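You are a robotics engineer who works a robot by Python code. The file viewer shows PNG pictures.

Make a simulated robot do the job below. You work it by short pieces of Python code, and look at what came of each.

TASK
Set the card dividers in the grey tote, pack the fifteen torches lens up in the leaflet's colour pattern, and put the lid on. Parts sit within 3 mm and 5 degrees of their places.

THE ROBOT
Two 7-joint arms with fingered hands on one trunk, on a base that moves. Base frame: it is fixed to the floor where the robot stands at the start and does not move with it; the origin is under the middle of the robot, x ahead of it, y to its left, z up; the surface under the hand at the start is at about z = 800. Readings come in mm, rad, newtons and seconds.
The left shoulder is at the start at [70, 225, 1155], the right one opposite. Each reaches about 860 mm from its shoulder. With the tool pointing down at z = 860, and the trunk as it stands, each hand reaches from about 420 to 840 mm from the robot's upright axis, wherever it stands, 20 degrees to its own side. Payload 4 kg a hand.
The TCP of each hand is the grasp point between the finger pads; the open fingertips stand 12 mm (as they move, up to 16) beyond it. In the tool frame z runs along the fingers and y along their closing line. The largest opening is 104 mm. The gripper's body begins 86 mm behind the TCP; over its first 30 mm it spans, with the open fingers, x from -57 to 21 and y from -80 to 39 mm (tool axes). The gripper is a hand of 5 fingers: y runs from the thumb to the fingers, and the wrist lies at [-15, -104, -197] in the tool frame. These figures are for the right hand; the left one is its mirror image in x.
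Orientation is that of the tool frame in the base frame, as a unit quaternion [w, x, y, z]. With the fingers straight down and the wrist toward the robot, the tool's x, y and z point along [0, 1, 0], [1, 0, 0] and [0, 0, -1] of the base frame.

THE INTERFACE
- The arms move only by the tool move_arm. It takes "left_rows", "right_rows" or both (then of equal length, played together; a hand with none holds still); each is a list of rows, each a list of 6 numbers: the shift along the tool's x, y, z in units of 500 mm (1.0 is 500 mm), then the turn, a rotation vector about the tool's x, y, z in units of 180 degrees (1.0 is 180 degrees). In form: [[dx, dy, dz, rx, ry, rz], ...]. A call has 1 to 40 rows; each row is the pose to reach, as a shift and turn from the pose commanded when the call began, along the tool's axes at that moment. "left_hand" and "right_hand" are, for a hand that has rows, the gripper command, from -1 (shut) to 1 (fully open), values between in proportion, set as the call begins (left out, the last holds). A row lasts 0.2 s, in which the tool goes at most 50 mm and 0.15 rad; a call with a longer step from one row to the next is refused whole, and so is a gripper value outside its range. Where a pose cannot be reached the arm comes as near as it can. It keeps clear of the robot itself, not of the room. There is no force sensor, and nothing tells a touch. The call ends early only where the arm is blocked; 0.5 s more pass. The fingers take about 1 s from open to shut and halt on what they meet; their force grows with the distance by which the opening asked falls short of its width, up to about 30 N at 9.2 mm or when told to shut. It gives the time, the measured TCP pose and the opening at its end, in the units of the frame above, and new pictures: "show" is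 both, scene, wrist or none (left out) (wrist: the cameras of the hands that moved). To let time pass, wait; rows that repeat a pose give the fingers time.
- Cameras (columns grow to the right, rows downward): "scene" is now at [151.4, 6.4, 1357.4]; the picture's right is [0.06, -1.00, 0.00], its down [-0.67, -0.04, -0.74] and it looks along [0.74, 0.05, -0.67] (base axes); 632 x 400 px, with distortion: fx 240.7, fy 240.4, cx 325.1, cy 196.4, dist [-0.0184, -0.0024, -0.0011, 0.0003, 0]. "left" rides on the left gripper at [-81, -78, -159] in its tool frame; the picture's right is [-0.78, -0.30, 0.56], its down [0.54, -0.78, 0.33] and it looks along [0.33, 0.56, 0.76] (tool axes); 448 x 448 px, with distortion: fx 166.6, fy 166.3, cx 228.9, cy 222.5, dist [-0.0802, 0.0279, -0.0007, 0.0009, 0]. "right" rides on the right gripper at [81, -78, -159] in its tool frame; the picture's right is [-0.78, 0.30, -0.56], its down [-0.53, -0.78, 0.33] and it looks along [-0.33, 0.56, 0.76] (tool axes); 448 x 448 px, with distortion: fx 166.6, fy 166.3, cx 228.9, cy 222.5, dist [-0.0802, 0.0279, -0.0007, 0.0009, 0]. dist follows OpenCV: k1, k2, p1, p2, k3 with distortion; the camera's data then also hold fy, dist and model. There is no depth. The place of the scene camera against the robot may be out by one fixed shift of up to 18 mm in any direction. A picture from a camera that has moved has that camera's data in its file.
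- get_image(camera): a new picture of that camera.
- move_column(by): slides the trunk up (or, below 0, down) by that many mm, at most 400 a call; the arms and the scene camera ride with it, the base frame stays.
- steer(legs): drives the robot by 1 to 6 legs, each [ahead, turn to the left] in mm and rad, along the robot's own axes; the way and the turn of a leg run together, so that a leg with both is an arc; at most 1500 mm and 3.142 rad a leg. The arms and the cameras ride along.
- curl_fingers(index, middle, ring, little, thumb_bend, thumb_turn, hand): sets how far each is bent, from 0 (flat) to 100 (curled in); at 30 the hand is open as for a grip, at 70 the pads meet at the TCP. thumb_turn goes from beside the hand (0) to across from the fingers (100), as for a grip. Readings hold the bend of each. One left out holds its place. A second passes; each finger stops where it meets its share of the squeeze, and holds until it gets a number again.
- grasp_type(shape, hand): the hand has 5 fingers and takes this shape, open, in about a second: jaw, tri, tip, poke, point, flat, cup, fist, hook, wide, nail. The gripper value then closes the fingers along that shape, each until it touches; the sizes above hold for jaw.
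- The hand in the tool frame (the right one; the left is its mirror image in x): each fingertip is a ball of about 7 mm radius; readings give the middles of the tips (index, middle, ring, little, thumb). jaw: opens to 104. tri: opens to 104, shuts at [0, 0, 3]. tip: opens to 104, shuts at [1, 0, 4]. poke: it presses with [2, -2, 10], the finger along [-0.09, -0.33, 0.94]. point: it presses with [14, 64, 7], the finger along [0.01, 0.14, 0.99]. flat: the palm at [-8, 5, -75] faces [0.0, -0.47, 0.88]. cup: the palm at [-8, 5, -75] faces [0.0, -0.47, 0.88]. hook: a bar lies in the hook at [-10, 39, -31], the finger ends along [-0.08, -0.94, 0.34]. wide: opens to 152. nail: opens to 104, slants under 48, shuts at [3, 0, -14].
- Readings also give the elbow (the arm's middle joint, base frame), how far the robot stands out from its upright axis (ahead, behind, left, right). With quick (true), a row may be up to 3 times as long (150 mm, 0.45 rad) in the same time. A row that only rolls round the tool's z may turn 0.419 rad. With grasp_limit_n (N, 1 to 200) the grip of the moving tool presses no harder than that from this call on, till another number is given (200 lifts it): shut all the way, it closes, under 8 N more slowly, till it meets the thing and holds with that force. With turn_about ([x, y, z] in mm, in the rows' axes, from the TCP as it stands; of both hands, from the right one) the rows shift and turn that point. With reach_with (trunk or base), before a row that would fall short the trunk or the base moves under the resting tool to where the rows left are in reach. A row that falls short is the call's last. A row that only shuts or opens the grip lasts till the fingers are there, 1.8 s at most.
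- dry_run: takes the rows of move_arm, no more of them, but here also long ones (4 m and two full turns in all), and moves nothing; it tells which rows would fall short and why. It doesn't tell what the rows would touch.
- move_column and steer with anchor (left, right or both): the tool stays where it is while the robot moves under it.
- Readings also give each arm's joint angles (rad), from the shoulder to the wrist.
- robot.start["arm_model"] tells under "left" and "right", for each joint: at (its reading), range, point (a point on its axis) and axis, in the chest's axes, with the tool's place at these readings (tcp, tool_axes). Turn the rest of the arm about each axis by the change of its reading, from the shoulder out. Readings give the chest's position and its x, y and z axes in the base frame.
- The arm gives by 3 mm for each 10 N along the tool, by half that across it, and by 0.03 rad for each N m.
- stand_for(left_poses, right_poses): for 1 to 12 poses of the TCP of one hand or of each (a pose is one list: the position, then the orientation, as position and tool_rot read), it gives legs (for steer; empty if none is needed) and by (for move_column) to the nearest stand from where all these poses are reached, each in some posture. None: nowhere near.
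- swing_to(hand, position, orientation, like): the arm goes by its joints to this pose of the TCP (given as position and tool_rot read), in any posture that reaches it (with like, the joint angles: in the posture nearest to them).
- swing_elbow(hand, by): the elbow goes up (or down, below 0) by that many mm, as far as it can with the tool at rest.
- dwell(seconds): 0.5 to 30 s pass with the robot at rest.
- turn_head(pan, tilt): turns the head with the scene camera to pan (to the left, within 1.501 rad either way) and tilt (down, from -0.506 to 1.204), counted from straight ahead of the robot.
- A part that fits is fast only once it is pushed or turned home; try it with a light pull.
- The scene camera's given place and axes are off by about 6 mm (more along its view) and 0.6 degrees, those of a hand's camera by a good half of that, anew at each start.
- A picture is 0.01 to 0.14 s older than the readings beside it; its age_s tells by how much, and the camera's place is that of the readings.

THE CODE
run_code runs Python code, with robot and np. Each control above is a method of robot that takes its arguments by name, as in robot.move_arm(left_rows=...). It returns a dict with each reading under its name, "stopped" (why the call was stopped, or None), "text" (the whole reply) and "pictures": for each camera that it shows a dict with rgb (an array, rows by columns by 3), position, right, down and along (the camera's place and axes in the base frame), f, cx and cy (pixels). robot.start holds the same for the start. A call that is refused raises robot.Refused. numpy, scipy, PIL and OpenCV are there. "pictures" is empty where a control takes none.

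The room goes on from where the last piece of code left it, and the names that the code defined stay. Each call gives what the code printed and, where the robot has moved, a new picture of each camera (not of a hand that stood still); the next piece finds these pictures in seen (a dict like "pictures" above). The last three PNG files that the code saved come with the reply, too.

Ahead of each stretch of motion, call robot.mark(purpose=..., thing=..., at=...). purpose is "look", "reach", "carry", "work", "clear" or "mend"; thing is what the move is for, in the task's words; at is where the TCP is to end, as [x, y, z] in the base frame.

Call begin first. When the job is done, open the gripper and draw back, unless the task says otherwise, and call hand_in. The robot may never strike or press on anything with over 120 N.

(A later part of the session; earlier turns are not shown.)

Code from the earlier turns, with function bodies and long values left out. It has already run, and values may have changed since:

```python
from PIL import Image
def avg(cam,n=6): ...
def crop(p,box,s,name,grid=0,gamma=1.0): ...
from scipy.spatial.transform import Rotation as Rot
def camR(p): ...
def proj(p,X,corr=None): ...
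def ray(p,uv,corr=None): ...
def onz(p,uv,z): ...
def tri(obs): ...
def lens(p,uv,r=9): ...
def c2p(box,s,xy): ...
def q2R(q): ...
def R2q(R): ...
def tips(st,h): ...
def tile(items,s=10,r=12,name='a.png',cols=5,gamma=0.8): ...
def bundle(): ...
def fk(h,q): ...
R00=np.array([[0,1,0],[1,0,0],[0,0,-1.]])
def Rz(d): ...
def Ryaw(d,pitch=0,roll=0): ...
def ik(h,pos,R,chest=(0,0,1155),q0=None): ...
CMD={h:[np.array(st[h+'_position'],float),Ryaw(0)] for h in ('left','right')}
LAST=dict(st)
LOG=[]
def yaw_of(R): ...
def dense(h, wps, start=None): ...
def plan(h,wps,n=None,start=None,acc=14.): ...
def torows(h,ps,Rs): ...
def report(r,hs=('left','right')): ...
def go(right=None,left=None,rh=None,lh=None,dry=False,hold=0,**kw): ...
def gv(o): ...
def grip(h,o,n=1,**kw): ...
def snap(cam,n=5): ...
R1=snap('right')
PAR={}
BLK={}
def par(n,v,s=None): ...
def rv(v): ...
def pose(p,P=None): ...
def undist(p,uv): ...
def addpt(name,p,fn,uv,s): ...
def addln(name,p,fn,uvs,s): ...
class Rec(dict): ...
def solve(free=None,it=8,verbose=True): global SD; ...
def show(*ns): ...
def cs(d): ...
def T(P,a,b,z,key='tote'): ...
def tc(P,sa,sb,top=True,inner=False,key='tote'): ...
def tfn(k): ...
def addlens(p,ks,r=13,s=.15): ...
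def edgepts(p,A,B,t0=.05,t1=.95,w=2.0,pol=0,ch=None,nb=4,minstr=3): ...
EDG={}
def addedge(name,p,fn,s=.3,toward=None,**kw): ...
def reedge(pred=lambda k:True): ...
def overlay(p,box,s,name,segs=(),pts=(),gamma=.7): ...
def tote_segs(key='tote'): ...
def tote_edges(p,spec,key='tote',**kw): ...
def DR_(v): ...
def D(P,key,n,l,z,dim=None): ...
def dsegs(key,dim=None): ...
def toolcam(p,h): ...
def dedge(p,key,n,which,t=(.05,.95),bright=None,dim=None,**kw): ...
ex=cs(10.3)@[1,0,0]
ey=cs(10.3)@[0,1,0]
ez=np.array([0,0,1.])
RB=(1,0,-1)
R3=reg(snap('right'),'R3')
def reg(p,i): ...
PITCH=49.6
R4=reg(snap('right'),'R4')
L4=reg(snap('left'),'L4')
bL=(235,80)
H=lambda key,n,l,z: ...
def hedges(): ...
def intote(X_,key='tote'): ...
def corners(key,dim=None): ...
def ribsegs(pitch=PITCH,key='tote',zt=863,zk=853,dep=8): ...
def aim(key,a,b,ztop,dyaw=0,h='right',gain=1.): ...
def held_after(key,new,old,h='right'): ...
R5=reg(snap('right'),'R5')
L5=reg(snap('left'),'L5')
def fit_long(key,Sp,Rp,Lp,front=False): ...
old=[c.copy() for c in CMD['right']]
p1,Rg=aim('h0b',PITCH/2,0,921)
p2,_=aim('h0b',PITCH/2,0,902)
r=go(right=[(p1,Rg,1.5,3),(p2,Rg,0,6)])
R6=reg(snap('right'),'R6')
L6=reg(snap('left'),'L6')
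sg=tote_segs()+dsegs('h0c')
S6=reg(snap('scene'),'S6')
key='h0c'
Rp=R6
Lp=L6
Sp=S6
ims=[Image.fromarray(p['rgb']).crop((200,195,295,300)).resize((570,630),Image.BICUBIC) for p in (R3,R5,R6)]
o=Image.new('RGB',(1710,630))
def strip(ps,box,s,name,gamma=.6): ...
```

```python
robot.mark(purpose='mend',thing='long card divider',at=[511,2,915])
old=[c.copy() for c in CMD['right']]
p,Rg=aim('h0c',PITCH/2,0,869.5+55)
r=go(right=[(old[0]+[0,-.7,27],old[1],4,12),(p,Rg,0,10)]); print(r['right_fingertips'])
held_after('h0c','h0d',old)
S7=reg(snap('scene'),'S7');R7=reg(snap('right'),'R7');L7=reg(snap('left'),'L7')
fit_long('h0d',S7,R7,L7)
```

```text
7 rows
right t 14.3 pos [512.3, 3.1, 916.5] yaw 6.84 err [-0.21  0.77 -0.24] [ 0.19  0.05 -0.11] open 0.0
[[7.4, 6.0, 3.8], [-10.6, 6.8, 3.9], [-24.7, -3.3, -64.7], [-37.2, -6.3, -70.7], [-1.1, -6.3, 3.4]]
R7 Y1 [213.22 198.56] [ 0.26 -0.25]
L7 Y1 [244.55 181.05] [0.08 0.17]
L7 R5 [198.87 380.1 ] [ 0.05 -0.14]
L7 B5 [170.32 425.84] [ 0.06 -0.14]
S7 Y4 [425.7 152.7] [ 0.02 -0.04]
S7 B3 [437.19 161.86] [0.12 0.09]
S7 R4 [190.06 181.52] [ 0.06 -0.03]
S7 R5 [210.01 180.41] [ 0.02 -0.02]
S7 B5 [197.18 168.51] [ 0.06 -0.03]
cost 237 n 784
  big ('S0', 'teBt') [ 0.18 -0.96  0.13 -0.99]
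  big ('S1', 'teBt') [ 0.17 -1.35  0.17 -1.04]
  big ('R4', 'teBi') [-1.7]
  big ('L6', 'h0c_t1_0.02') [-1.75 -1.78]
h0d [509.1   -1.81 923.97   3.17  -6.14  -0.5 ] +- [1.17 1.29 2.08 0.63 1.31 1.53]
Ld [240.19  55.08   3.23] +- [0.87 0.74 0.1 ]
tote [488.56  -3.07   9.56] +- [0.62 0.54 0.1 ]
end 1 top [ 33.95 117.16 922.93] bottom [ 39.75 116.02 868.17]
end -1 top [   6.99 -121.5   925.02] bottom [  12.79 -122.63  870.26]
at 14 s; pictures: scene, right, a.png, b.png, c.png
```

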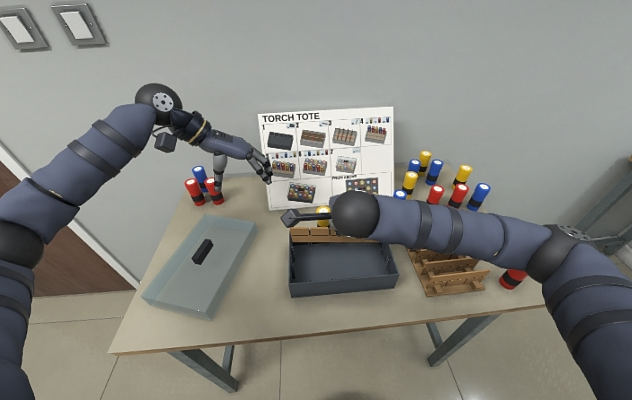

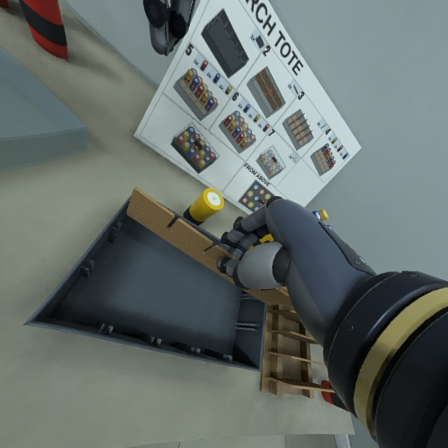

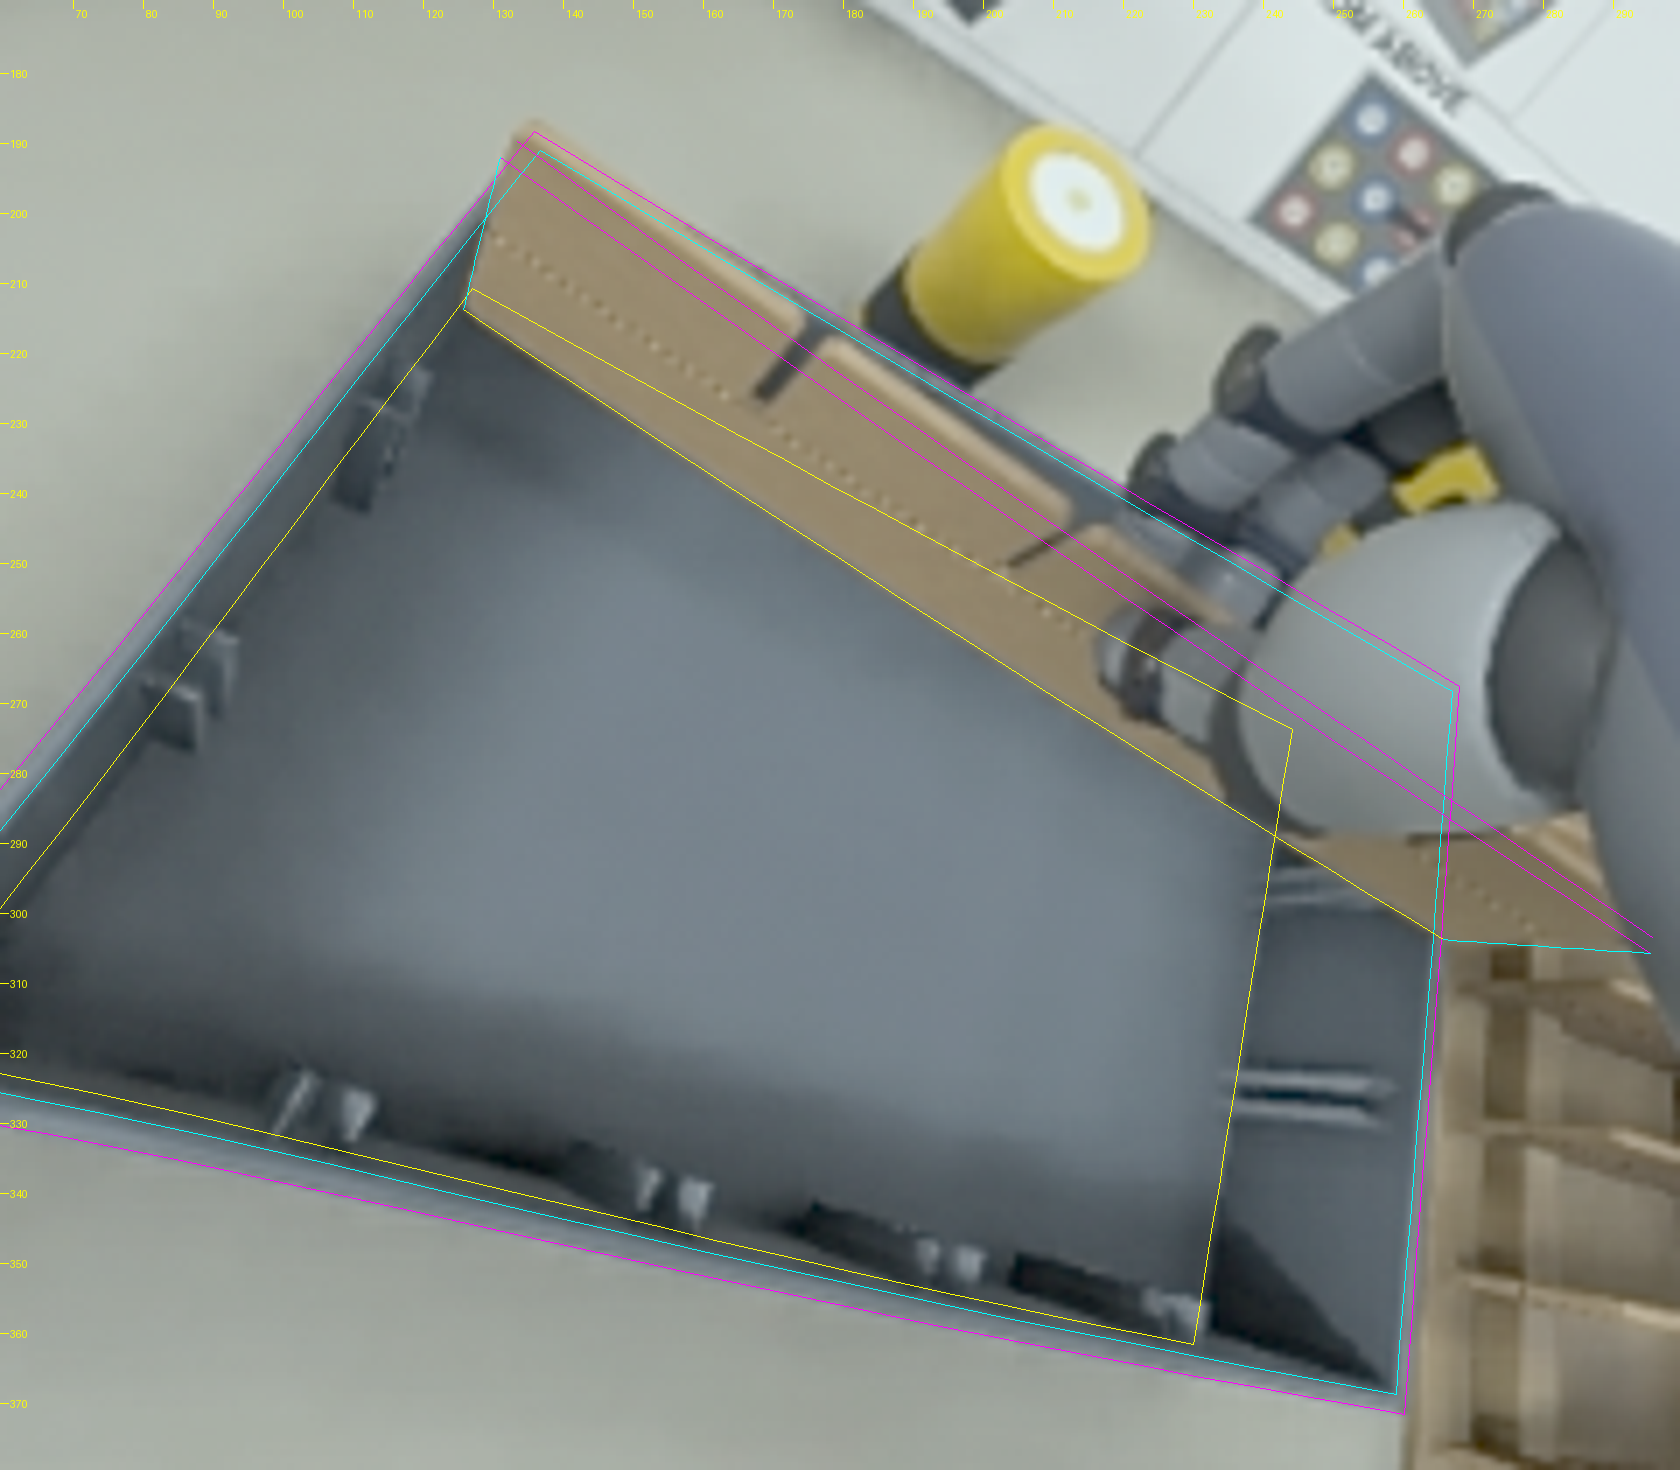

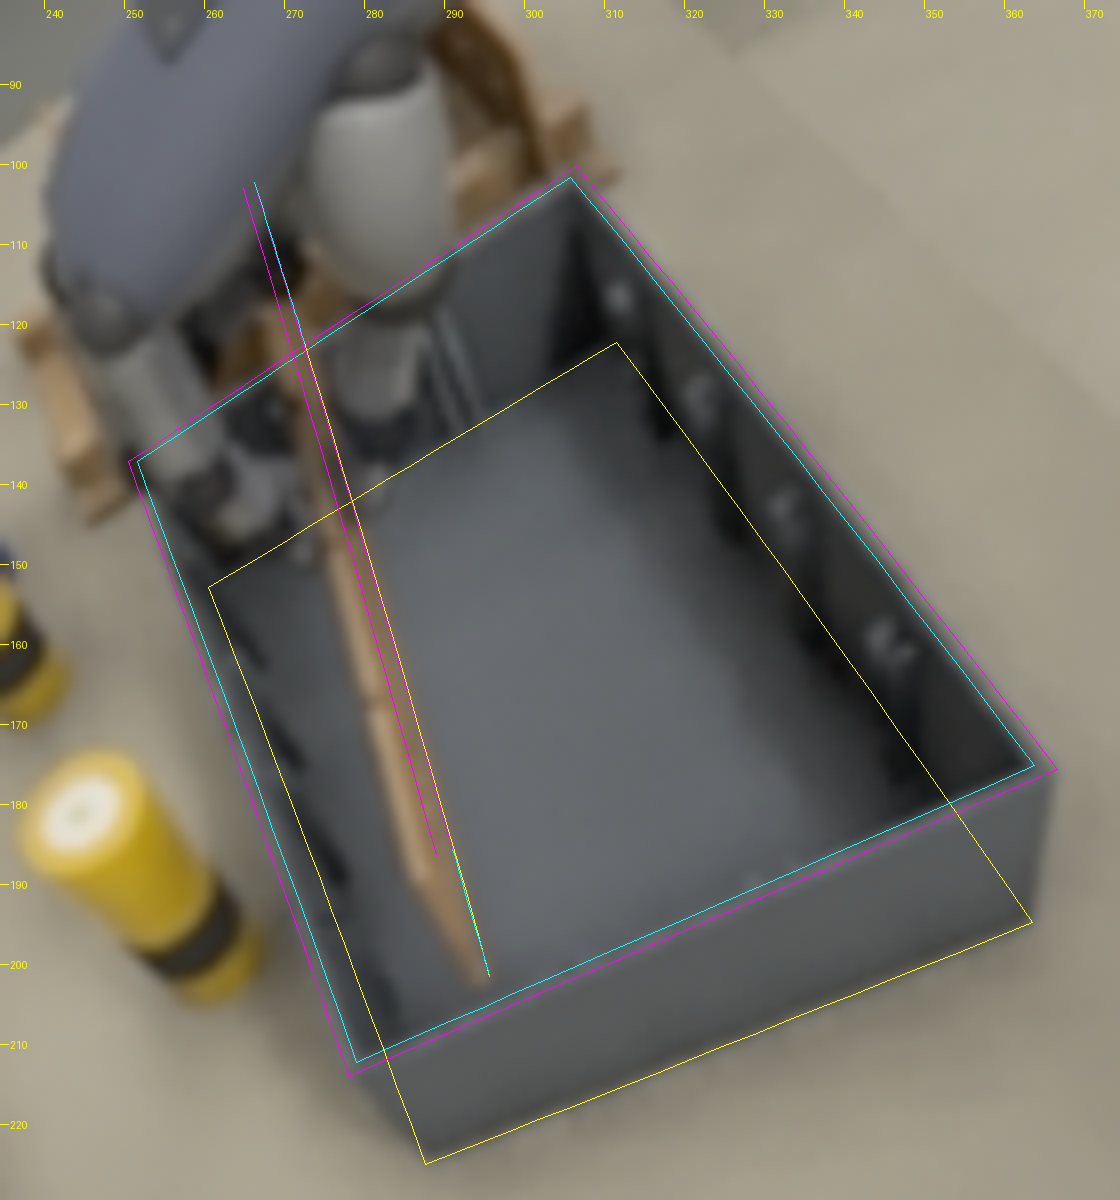

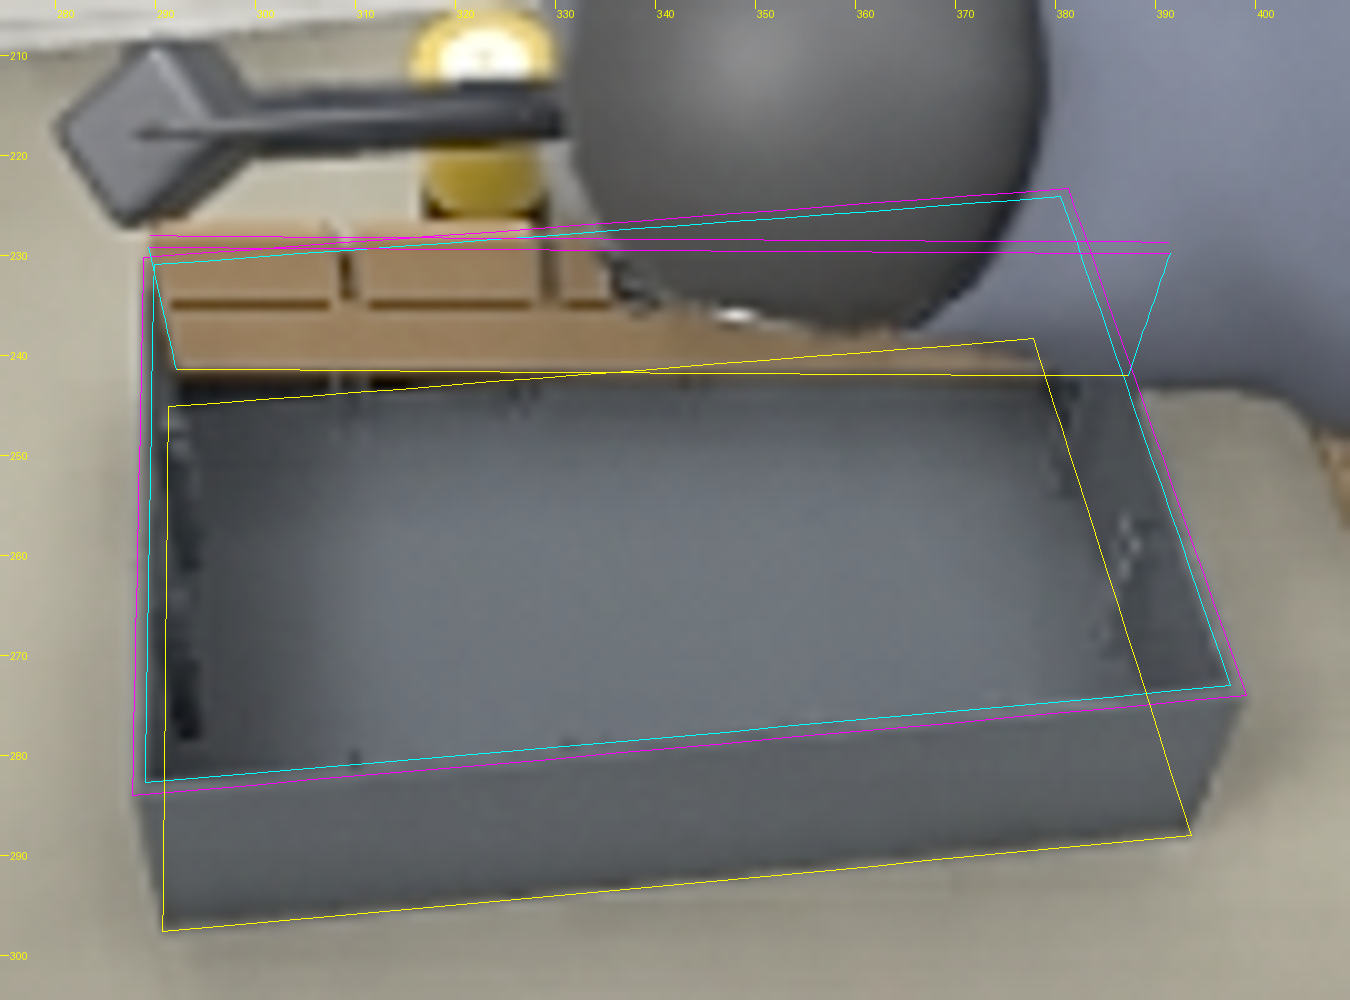

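```python
def drop(pred):
    for k in [k for k in BLK if pred(k)]: BLK.pop(k)
    for k in [k for k in EDG if pred(k)]: EDG.pop(k)
drop(lambda k:k[1].startswith('h0d') or k==('L6','h0c_t1_0.02') or k==('R4','teBi') or k[1]=='teBt' and k[0] in('S0','S1'))
par('h0d',[513,0,924,3,2,0],[10,10,5,10,10,5]); b7=(60,170)
for nm,p,b,s,xy,a in [('a',R7,b7,7,(526,125),(0,1,0)),('b',R7,b7,7,(463,313),(-1,1,-1)),('c',R7,b7,7,(1445,941),(-1,-1,-1)),('d',L7,bL,8,(420,878),(0,1,0)),('e',L7,bL,8,(482,985),(0,1,-1)),('f',S7,(275,205),10,(150,222),(0,1,0))]:
    addpt('h0d'+nm,p,H('h0d',*a),c2p(b,s,xy),.8)
solve(free=['h0d'])
key='h0d';Rp=R7;Lp=L7;Sp=S7
dedge(Rp,key,1,'t',(.15,.36),-ex,ch=RB,w=2.);dedge(Rp,key,-1,'t',(.02,.36),ex,w=1.5);dedge(Rp,key,-1,'b',(.02,.62),ez,ch=RB,w=2.5);dedge(Rp,key,-1,'b',(.82,.98),ez,ch=RB,nb=2,w=2.5);dedge(Rp,key,-1,'L',(.1,.9),-ey,ch=RB,nb=2,w=2.5);dedge(Rp,key,-1,'R',(.4,.9),ey,w=1.8,nb=2)
dedge(Sp,key,-1,'b',(.02,.9),ez,ch=RB,s=.4);dedge(Lp,key,1,'t',(.02,.35),-ex,ch=RB,nb=2,s=.5);dedge(Lp,key,-1,'b',(.02,.5),ex,ch=RB,s=.5,nb=2)
solve(verbose=False,it=3);reedge(lambda k:k[0] in('R7','L7','S7'));solve();show(key,'tote','tdim','z0');corners(key)
def inhand(key,c): 
    v=PAR[key]; Rh=c[1]@R00.T; return Rh.T@(v[:3]-c[0]), Rot.from_matrix(Rh.T@DR_(v)).as_euler('ZYX',degrees=True)
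for k,i in (('d0',1),('h0',2),('h0b',3),('h0c',4),('h0d',5)): print(k,*inhand(k,LOG[i][1]['right']))
# rib tops, picked in the close pictures, in the tote's frame
for nm,p,b,s,pts in [('Lfront R7',R7,b7,7,[(175,622),(228,645),(140,680),(195,700)]),('Lback R7',R7,b7,7,[(398,365),(428,378),(362,398),(400,415)]),('Rfront R7',R7,b7,7,[(1385,1086),(1380,1123)]),('Rback R6',R6,(100,170),8,[(1408,1035),(1400,1075)]),('Rback R1',R1,(0,160),8,[(522,722),(568,742),(467,786),(510,807)])]:
    print(nm,[np.round(intote(onz(p,c2p(b,s,xy),z))[:2],1).tolist() for z in (860,) for xy in pts])
overlay(R7,(60,170,300,380),7,'a.png',dsegs(key)+ribsegs(dep=6,zt=860,zk=852),gamma=.55)
```

```text
cost 1 n 12
cost 207 n 795
  big ('R7', 'h0d_R-1_0.40') [ 0.38 -1.23]
h0d [514.54   0.41 923.86   2.73  -0.39  -1.54] +- [0.72 0.76 1.14 0.2  0.45 0.35]
tote [488.52  -3.08   9.58] +- [0.62 0.54 0.1 ]
tdim [152.96 250.28 866.92] +- [0.34 0.46 1.05]
z0 [801.19] +- [1.15]
end 1 top [ 40.56 118.22 920.63] bottom [ 40.76 116.71 865.7 ]
end -1 top [  11.91 -119.99  927.09] bottom [  12.11 -121.51  872.16]
d0 [ 1.05 -0.67  7.68] [ 0.27 -0.11  0.01]
h0 [ 1.12 -1.19  8.18] [-3.16  3.96 -1.09]
h0b [ 2.3  -1.5   8.78] [-3.53  3.92 -0.84]
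h0c [ 0.76 -1.87  8.17] [2.98 5.58 2.65]
h0d [ 2.5  -2.4   6.82] [-4.05  5.59  0.12]
Lfront R7 [[-20.8, 122.6], [-21.0, 115.5], [-29.2, 121.6], [-29.0, 114.7]]
Lback R7 [[27.8, 120.0], [28.2, 115.2], [20.1, 121.2], [20.4, 115.3]]
Rfront R7 [[-20.7, -118.5], [-28.1, -118.1]]
Rback R6 [[28.1, -120.3], [20.1, -119.7]]
Rback R1 [[28.9, -115.9], [28.9, -121.0], [20.6, -116.5], [20.3, -121.2]]
at 14 s; pictures: a.png
```

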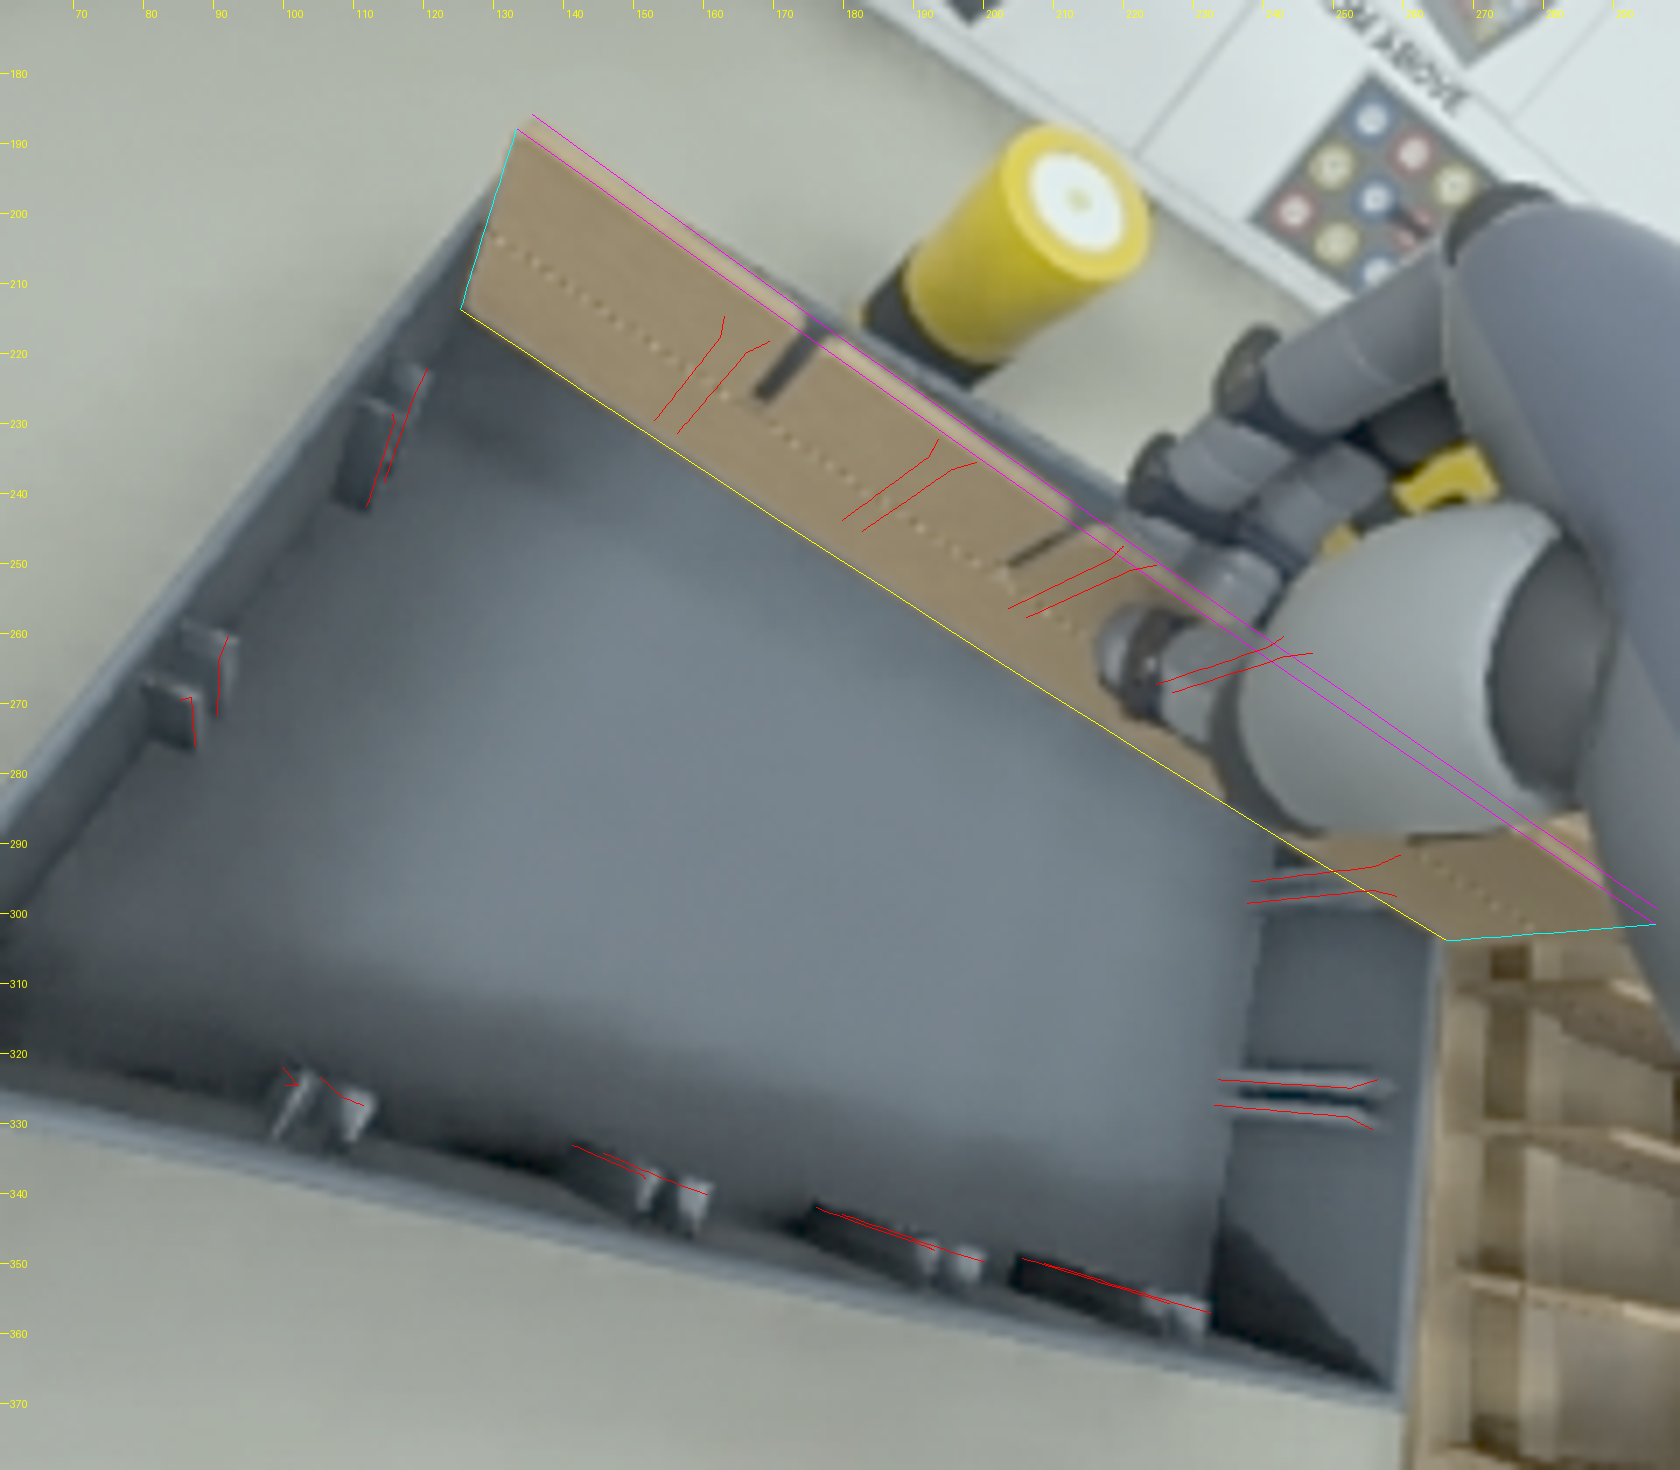

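```python
old=[c.copy() for c in CMD['right']]
p1,Rg=aim('h0d',24.4,0,869.5+55);p2,_=aim('h0d',24.4,0,864+55)
r=go(right=[(p1,Rg,1,10),(p2,Rg,0,4)]); print(r['right_fingertips'])
held_after('h0d','h0e',old)
S8=reg(snap('scene'),'S8');R8=reg(snap('right'),'R8');L8=reg(snap('left'),'L8')
def fit_long(key,Sp,Rp,Lp,front=False,a0=24.4,w=2.5):
    ids=(Sp['id'],Rp['id'],Lp['id']); fr=[key]+['p_'+i for i in ids]
    addlens(Rp,['Y1'],16);addlens(Lp,['Y1','R5','B5'],16);addlens(Sp,['Y4','B3','R4','R5','B5'],9)
    tote_edges(Rp,'Ft Fi');tote_edges(Rp,'Lt Li',t0=.75 if front else .4,nb=2);tote_edges(Rp,'Bt',t1=.2,nb=2);tote_edges(Rp,'Ri',t0=.75 if front else .45,nb=2)
    tote_edges(Sp,'Fb');tote_edges(Sp,'Lt Rt',t0=.75 if front else .45,nb=2);tote_edges(Lp,'Ft Lb')
    solve(verbose=False,it=3,free=fr)
    dedge(Rp,key,1,'t',(.08,.36),-ex,ch=RB,w=w);dedge(Rp,key,-1,'b',(.02,.62),ez,ch=RB,w=w);dedge(Rp,key,-1,'b',(.84,.98),ez,ch=RB,nb=2,w=w);dedge(Rp,key,-1,'L',(.1,.9),-ey,ch=RB,nb=2,w=w)
    dedge(Sp,key,-1,'b',(.02,.8),ez,ch=RB,s=.5);dedge(Sp,key,-1,'L',(.1,.9),-ey,ch=RB,s=.5,nb=2);dedge(Lp,key,1,'t',(.02,.35),-ex,ch=RB,nb=2,s=.6);dedge(Lp,key,-1,'b' if front else 't',(.02,.35),ex,ch=RB,s=.6,nb=2)
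    solve(verbose=False,it=3,free=fr);dedge(Rp,key,-1,'R',(.4,.9),ey,w=1.8,nb=2);dedge(Rp,key,-1,'t',(.02,.36),ex,w=1.3);reedge(lambda k:k[0] in ids);solve(free=fr)
    show(key);corners(key,'Ld')
    f=lambda l,n,z:(lambda q:q+(z-q[2])*ez)(D(PAR,key,n,l,-1,'Ld'))
    pts=[f(l,n,860) for l in (1,-1) for n in (1,-1)]
    ims=[]
    for l in (1,-1):
        u=proj(Rp,f(l,0,860)).round().astype(int); ims.append(overlay(Rp,(u[0]-22,u[1]-22,u[0]+22,u[1]+22),16,None,dsegs(key,'Ld'),pts,gamma=.5))
    o=Image.new('RGB',(1408,704)); o.paste(ims[0],(0,0)); o.paste(ims[1],(704,0)); o.save('a.png')
    overlay(Lp,(255,110,345,220),8,'b.png',dsegs(key,'Ld'))
fit_long('h0e',S8,R8,L8); print(*inhand('h0e',CMD['right']))
```

```text
6 rows
right t 16.0 pos [509.4, 3.5, 912.2] yaw 13.60 err [-0.86  0.68  0.25] [ 0.02 -0.08 -0.06] open 0.0
[[8.7, 5.9, 3.1], [-7.3, 6.8, 4.3], [-24.7, -3.3, -64.7], [-37.2, -6.3, -70.7], [0.0, -6.5, 3.3]]
R8 Y1 [223.24 198.84] [-0.41  0.5 ]
L8 Y1 [244.6  180.85] [-0.    0.11]
L8 R5 [198.79 379.82] [-0.13 -0.02]
L8 B5 [170.22 425.51] [-0.08  0.02]
S8 Y4 [425.76 152.66] [0.01 0.01]
S8 B3 [437.28 161.84] [0.05 0.09]
S8 R4 [190.04 181.47] [ 0.02 -0.08]
S8 R5 [210.   180.36] [ 0.04 -0.04]
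S8 B5 [197.16 168.46] [ 0.04 -0.05]
cost 20 n 71
h0e [513.27   4.21 916.51  13.95   0.5   -0.15] +- [0.37 0.51 0.69 0.2  0.33 0.45]
end 1 top [ 16.47 122.73 916.2 ] bottom [ 16.   122.55 861.25]
end -1 top [  34.76 -116.59  916.82] bottom [  34.29 -116.77  861.87]
[3.68 0.6  4.23] [0.34 6.07 0.39]
at 16 s; pictures: scene, right, a.png, b.png
```

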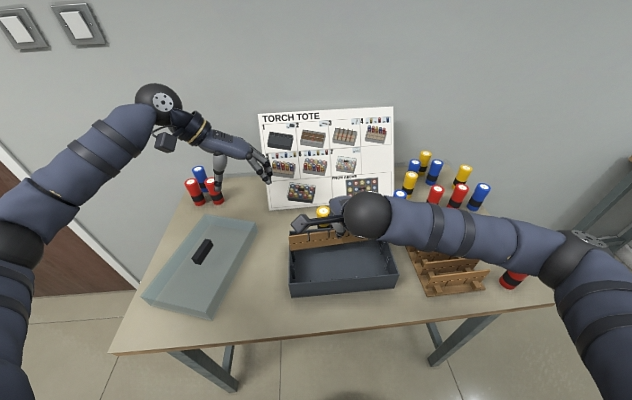

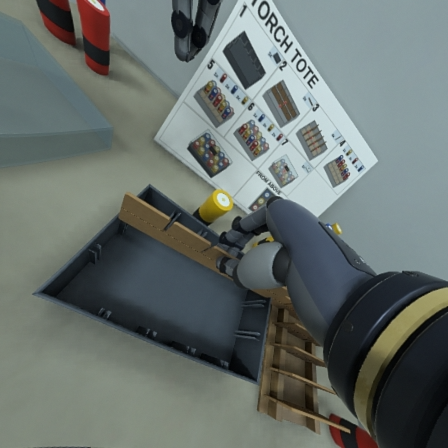

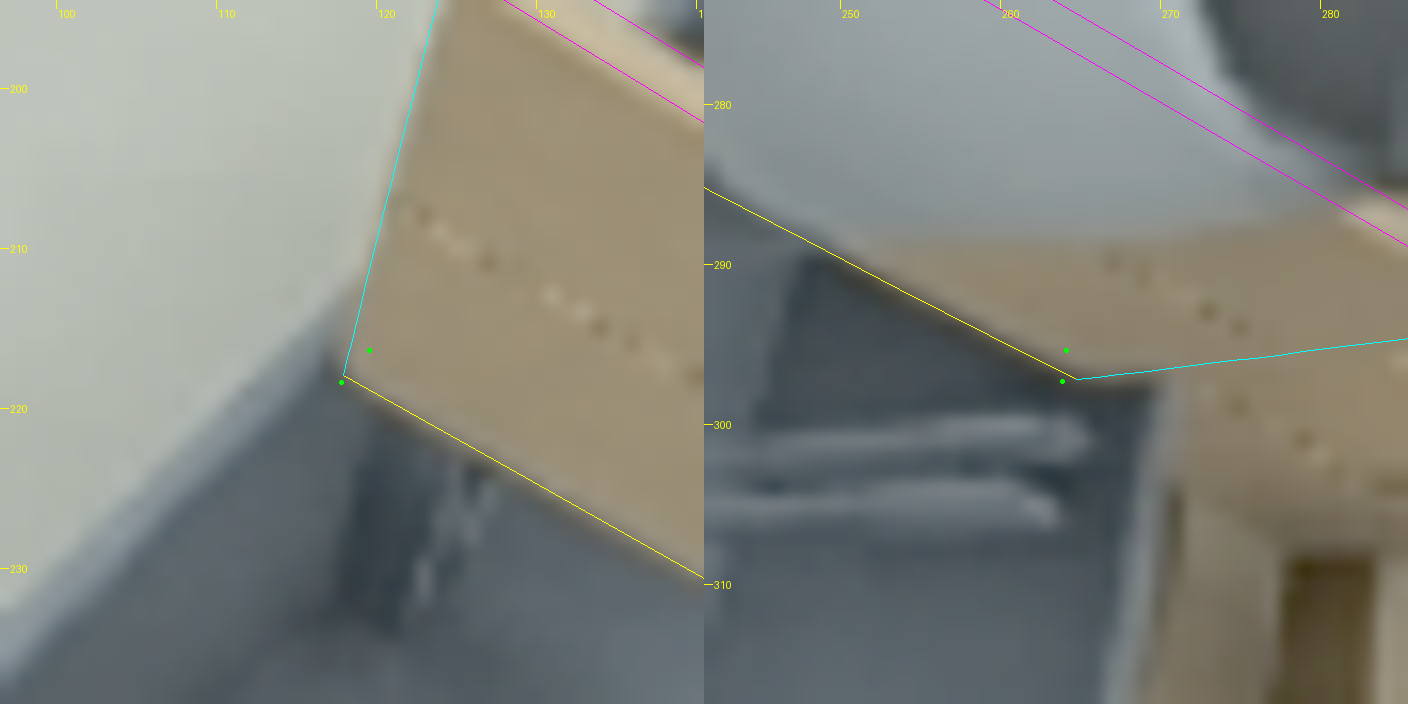

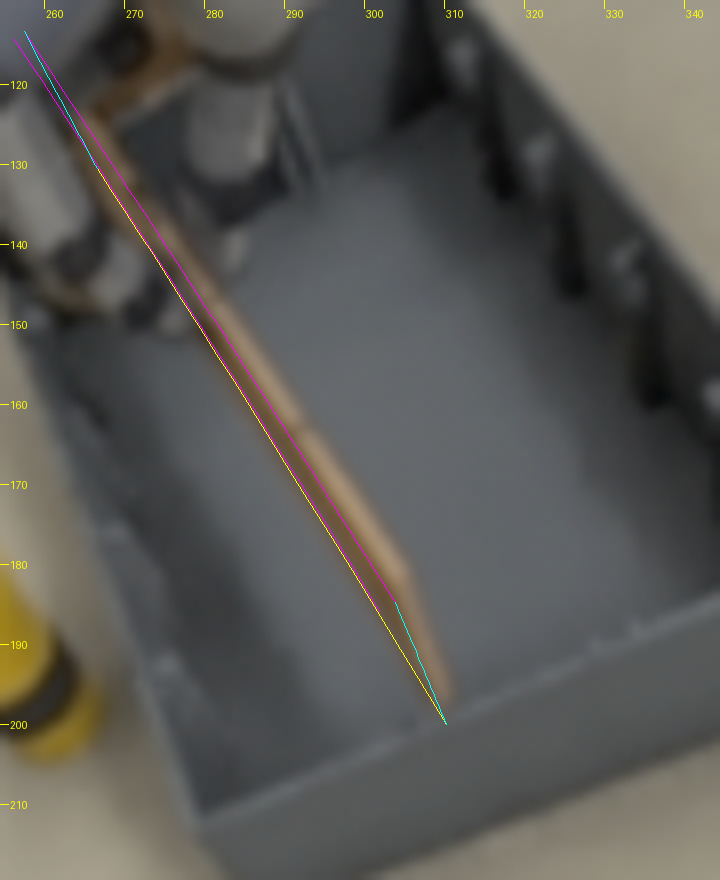

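```python
ps=[R8]
for i in range(3):
    r=robot.dwell(seconds=0.8); LAST.update({k:v for k,v in r.items() if k not in('pictures','text')}); print(r['t'],r['right_fingertips'][:2],r['right_fingertips'][4],r['right_bend'])
    ps.append(snap('right',3))
strip(ps,(105,180,290,310),3,'a.png')
strip(ps,(210,205,280,280),7,'b.png')
overlay(R8,(100,170,300,330),8,'c.png',tote_segs()[1::3],gamma=.55)
```

```text
16.8 [[8.7, 5.9, 3.1], [-7.3, 6.8, 4.3]] [0.0, -6.5, 3.3] [70.0, 70.0, 100.0, 100.0, 70.0, 100.0]
17.6 [[8.7, 5.9, 3.1], [-7.3, 6.8, 4.3]] [0.0, -6.5, 3.3] [70.0, 70.0, 100.0, 100.0, 70.0, 100.0]
18.4 [[8.4, 7.4, 3.9], [-8.9, 6.0, 4.7]] [0.0, -6.5, 3.3] [70.0, 70.0, 100.0, 100.0, 70.0, 100.0]
at 18 s; pictures: scene, b.png, c.png
```

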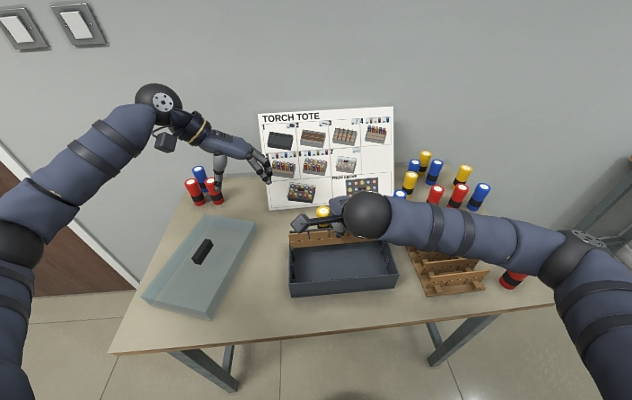

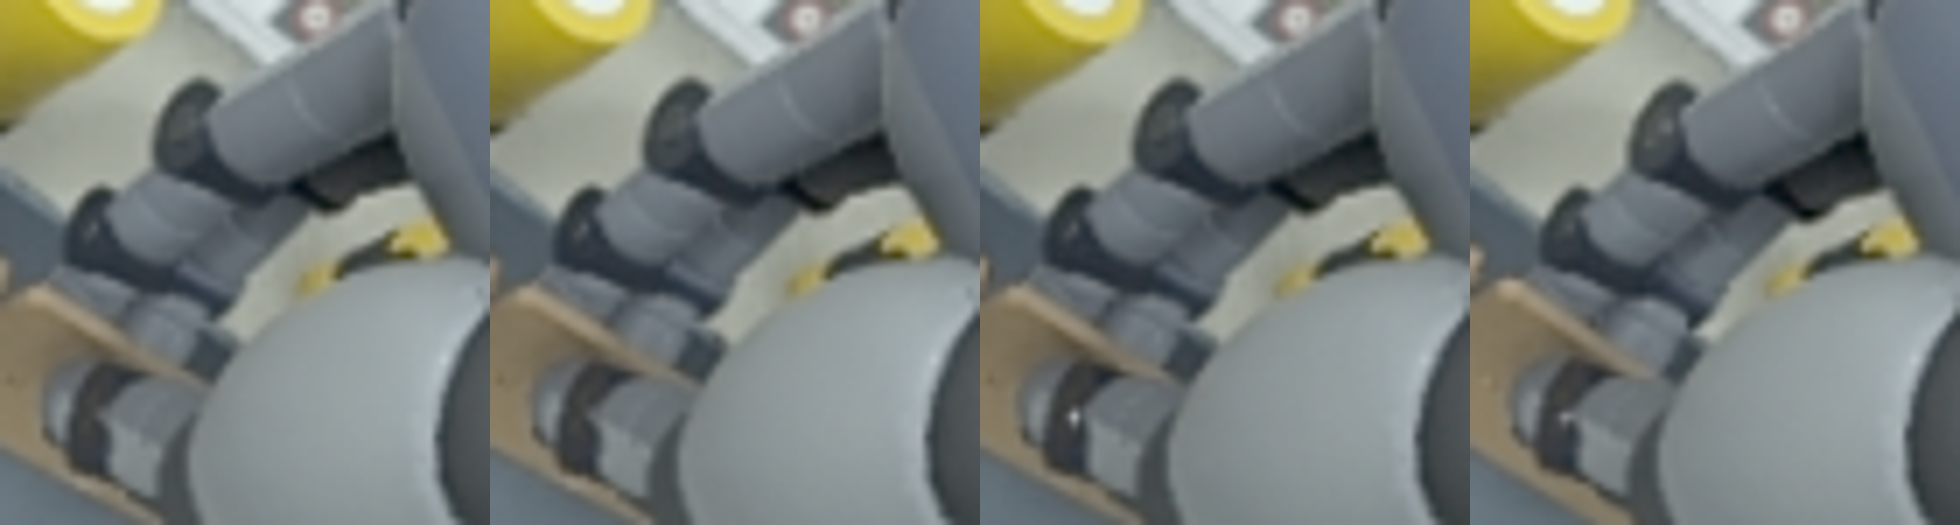

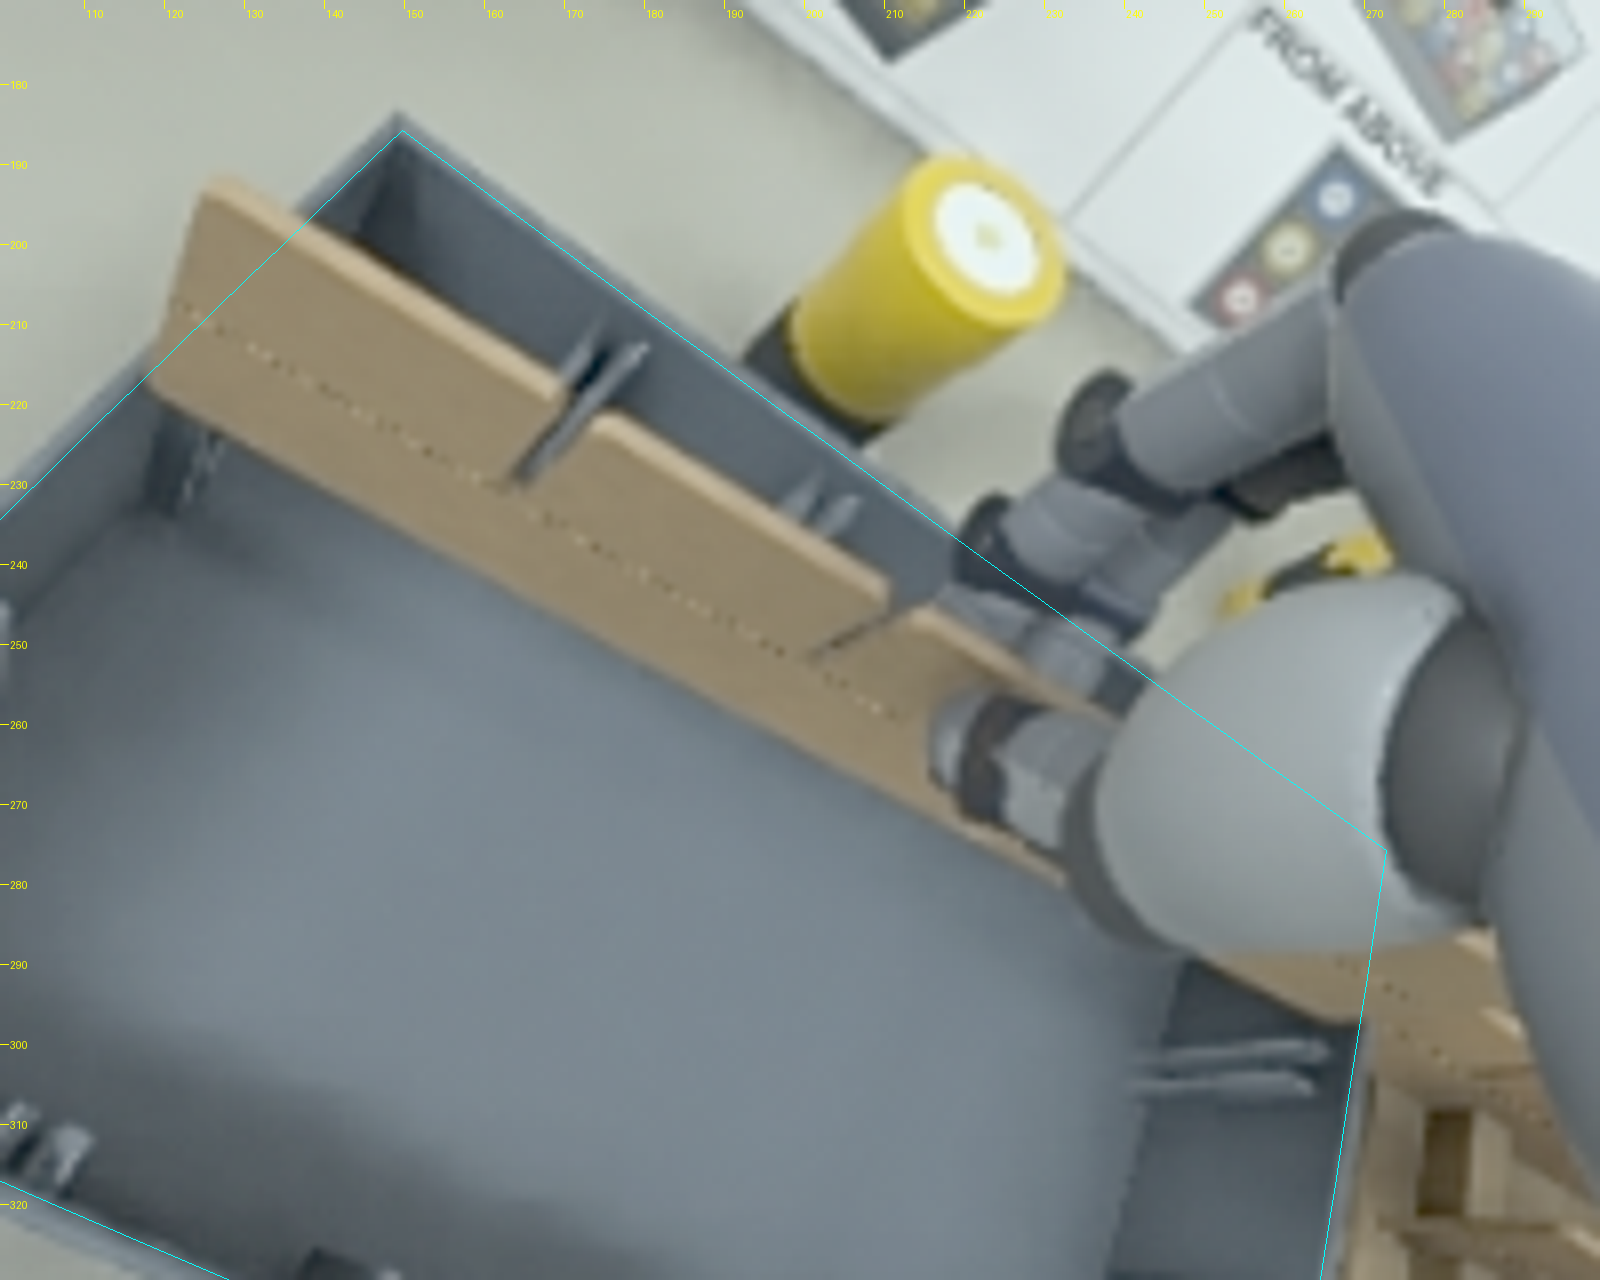

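```python
drop(lambda k:k[1].startswith('h0e'))
cnt=[8]
def snaps(cams=('scene','right','left')):
    cnt[0]+=1; return [reg(snap(c),'%s%d'%(c[0].upper(),cnt[0])) for c in cams]
def addlens(p,ks,r=13,s=.15,quiet=True):
    for k in ks:
        g=proj(p,tfn(k)(PAR))
        if not(r<g[0]<p['rgb'].shape[1]-r and r<g[1]<p['rgb'].shape[0]-r): continue
        q=lens(p,g,r)
        if not quiet: print(p['id'],k,g,None if q is None else q-g)
        if q is not None and np.linalg.norm(q-g)<4: addpt(k,p,tfn(k),q,s)
def fit_long(key,Sp,Rp,Lp,front=False):
    ids=(Sp['id'],Rp['id'],Lp['id']); fr=[key]+['p_'+i for i in ids]
    addlens(Rp,['Y1'],16);addlens(Lp,['Y1','R5','B5'],16);addlens(Sp,['Y4','B3','R4','R5','B5'],9)
    tote_edges(Rp,'Ft Fi');tote_edges(Rp,'Lt Li',t0=.8 if front else .5,nb=2);tote_edges(Rp,'Bt',t1=.2,nb=2);tote_edges(Rp,'Ri',t0=.8 if front else .5,nb=2)
    tote_edges(Sp,'Fb');tote_edges(Sp,'Lt Rt',t0=.75 if front else .45,nb=2);tote_edges(Lp,'Ft Lb')
    solve(verbose=False,it=3,free=fr)
    for w in (8,4,2):
        dedge(Rp,key,1,'t',(.08,.36),-ex,ch=RB,w=w,minstr=5);dedge(Rp,key,-1,'b',(.02,.6),ez,ch=RB,w=w,minstr=5);dedge(Rp,key,-1,'b',(.86,.97),ez,ch=RB,nb=2,w=w,minstr=5);dedge(Rp,key,-1,'L',(.15,.85),-ey,ch=RB,nb=2,w=w)
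        dedge(Sp,key,-1,'b',(.02,.7),ez,ch=RB,s=.5,w=max(w/2,2));dedge(Lp,key,1,'t',(.02,.35),-ex,ch=RB,nb=2,s=.6,w=w);dedge(Lp,key,-1,'b' if front else 't',(.02,.35),ex,ch=RB,s=.6,nb=2,w=w)
        if w==2:
            dedge(Rp,key,-1,'R',(.4,.9),ey,w=1.8,nb=2);dedge(Rp,key,-1,'t',(.02,.36),ex,w=1.3);dedge(Sp,key,-1,'L',(.1,.9),-ey,ch=RB,s=.5,nb=2)
            addedge(key+'tip',Lp,lambda P:(D(P,key,3,1,0,'Ld'),D(P,key,-3,1,0,'Ld')),s=.8,toward=-ey,t0=.4,t1=.6,nb=1,w=2)
        solve(verbose=w==2,it=4,free=fr)
    show(key);corners(key,'Ld');print('in hand',*inhand(key,CMD['right']))
    f=lambda l,n,z:(lambda q:q+(z-q[2])*ez)(D(PAR,key,n,l,-1,'Ld'))
    pts=[f(l,n,860) for l in (1,-1) for n in (1,-1)]
    o=Image.new('RGB',(1408,1404))
    for i,l in enumerate((1,-1)):
        u=proj(Rp,f(l,0,860)).round().astype(int); o.paste(overlay(Rp,(u[0]-22,u[1]-30,u[0]+22,u[1]+14),16,None,dsegs(key,'Ld'),pts,gamma=.5),(704*i,0))
    o.paste(overlay(Lp,(255,110,355,210),7,None,dsegs(key,'Ld')),(0,704));o.paste(overlay(Sp,(280,200,397,300),6,None,dsegs(key,'Ld')),(704,704)); o.save('a.png')
par('h0f',PAR['h0e']-[1,2,-2,2,0,0],[5,5,3,6,5,3])
Sp,Rp,Lp=snaps(); fit_long('h0f',Sp,Rp,Lp)
```

```text
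cost 19 n 79
h0f [511.26   2.49 921.01   9.71  -0.87  -1.39] +- [0.3  0.42 0.54 0.16 0.28 0.34]
end 1 top [ 23.11 121.68 918.1 ] bottom [ 23.94 120.35 863.17]
end -1 top [  23.6  -118.27  923.93] bottom [  24.43 -119.6   869.  ]
in hand [ 1.77 -0.64  8.93] [-3.92  4.72 -1.26]
at 18 s; pictures: a.png
```

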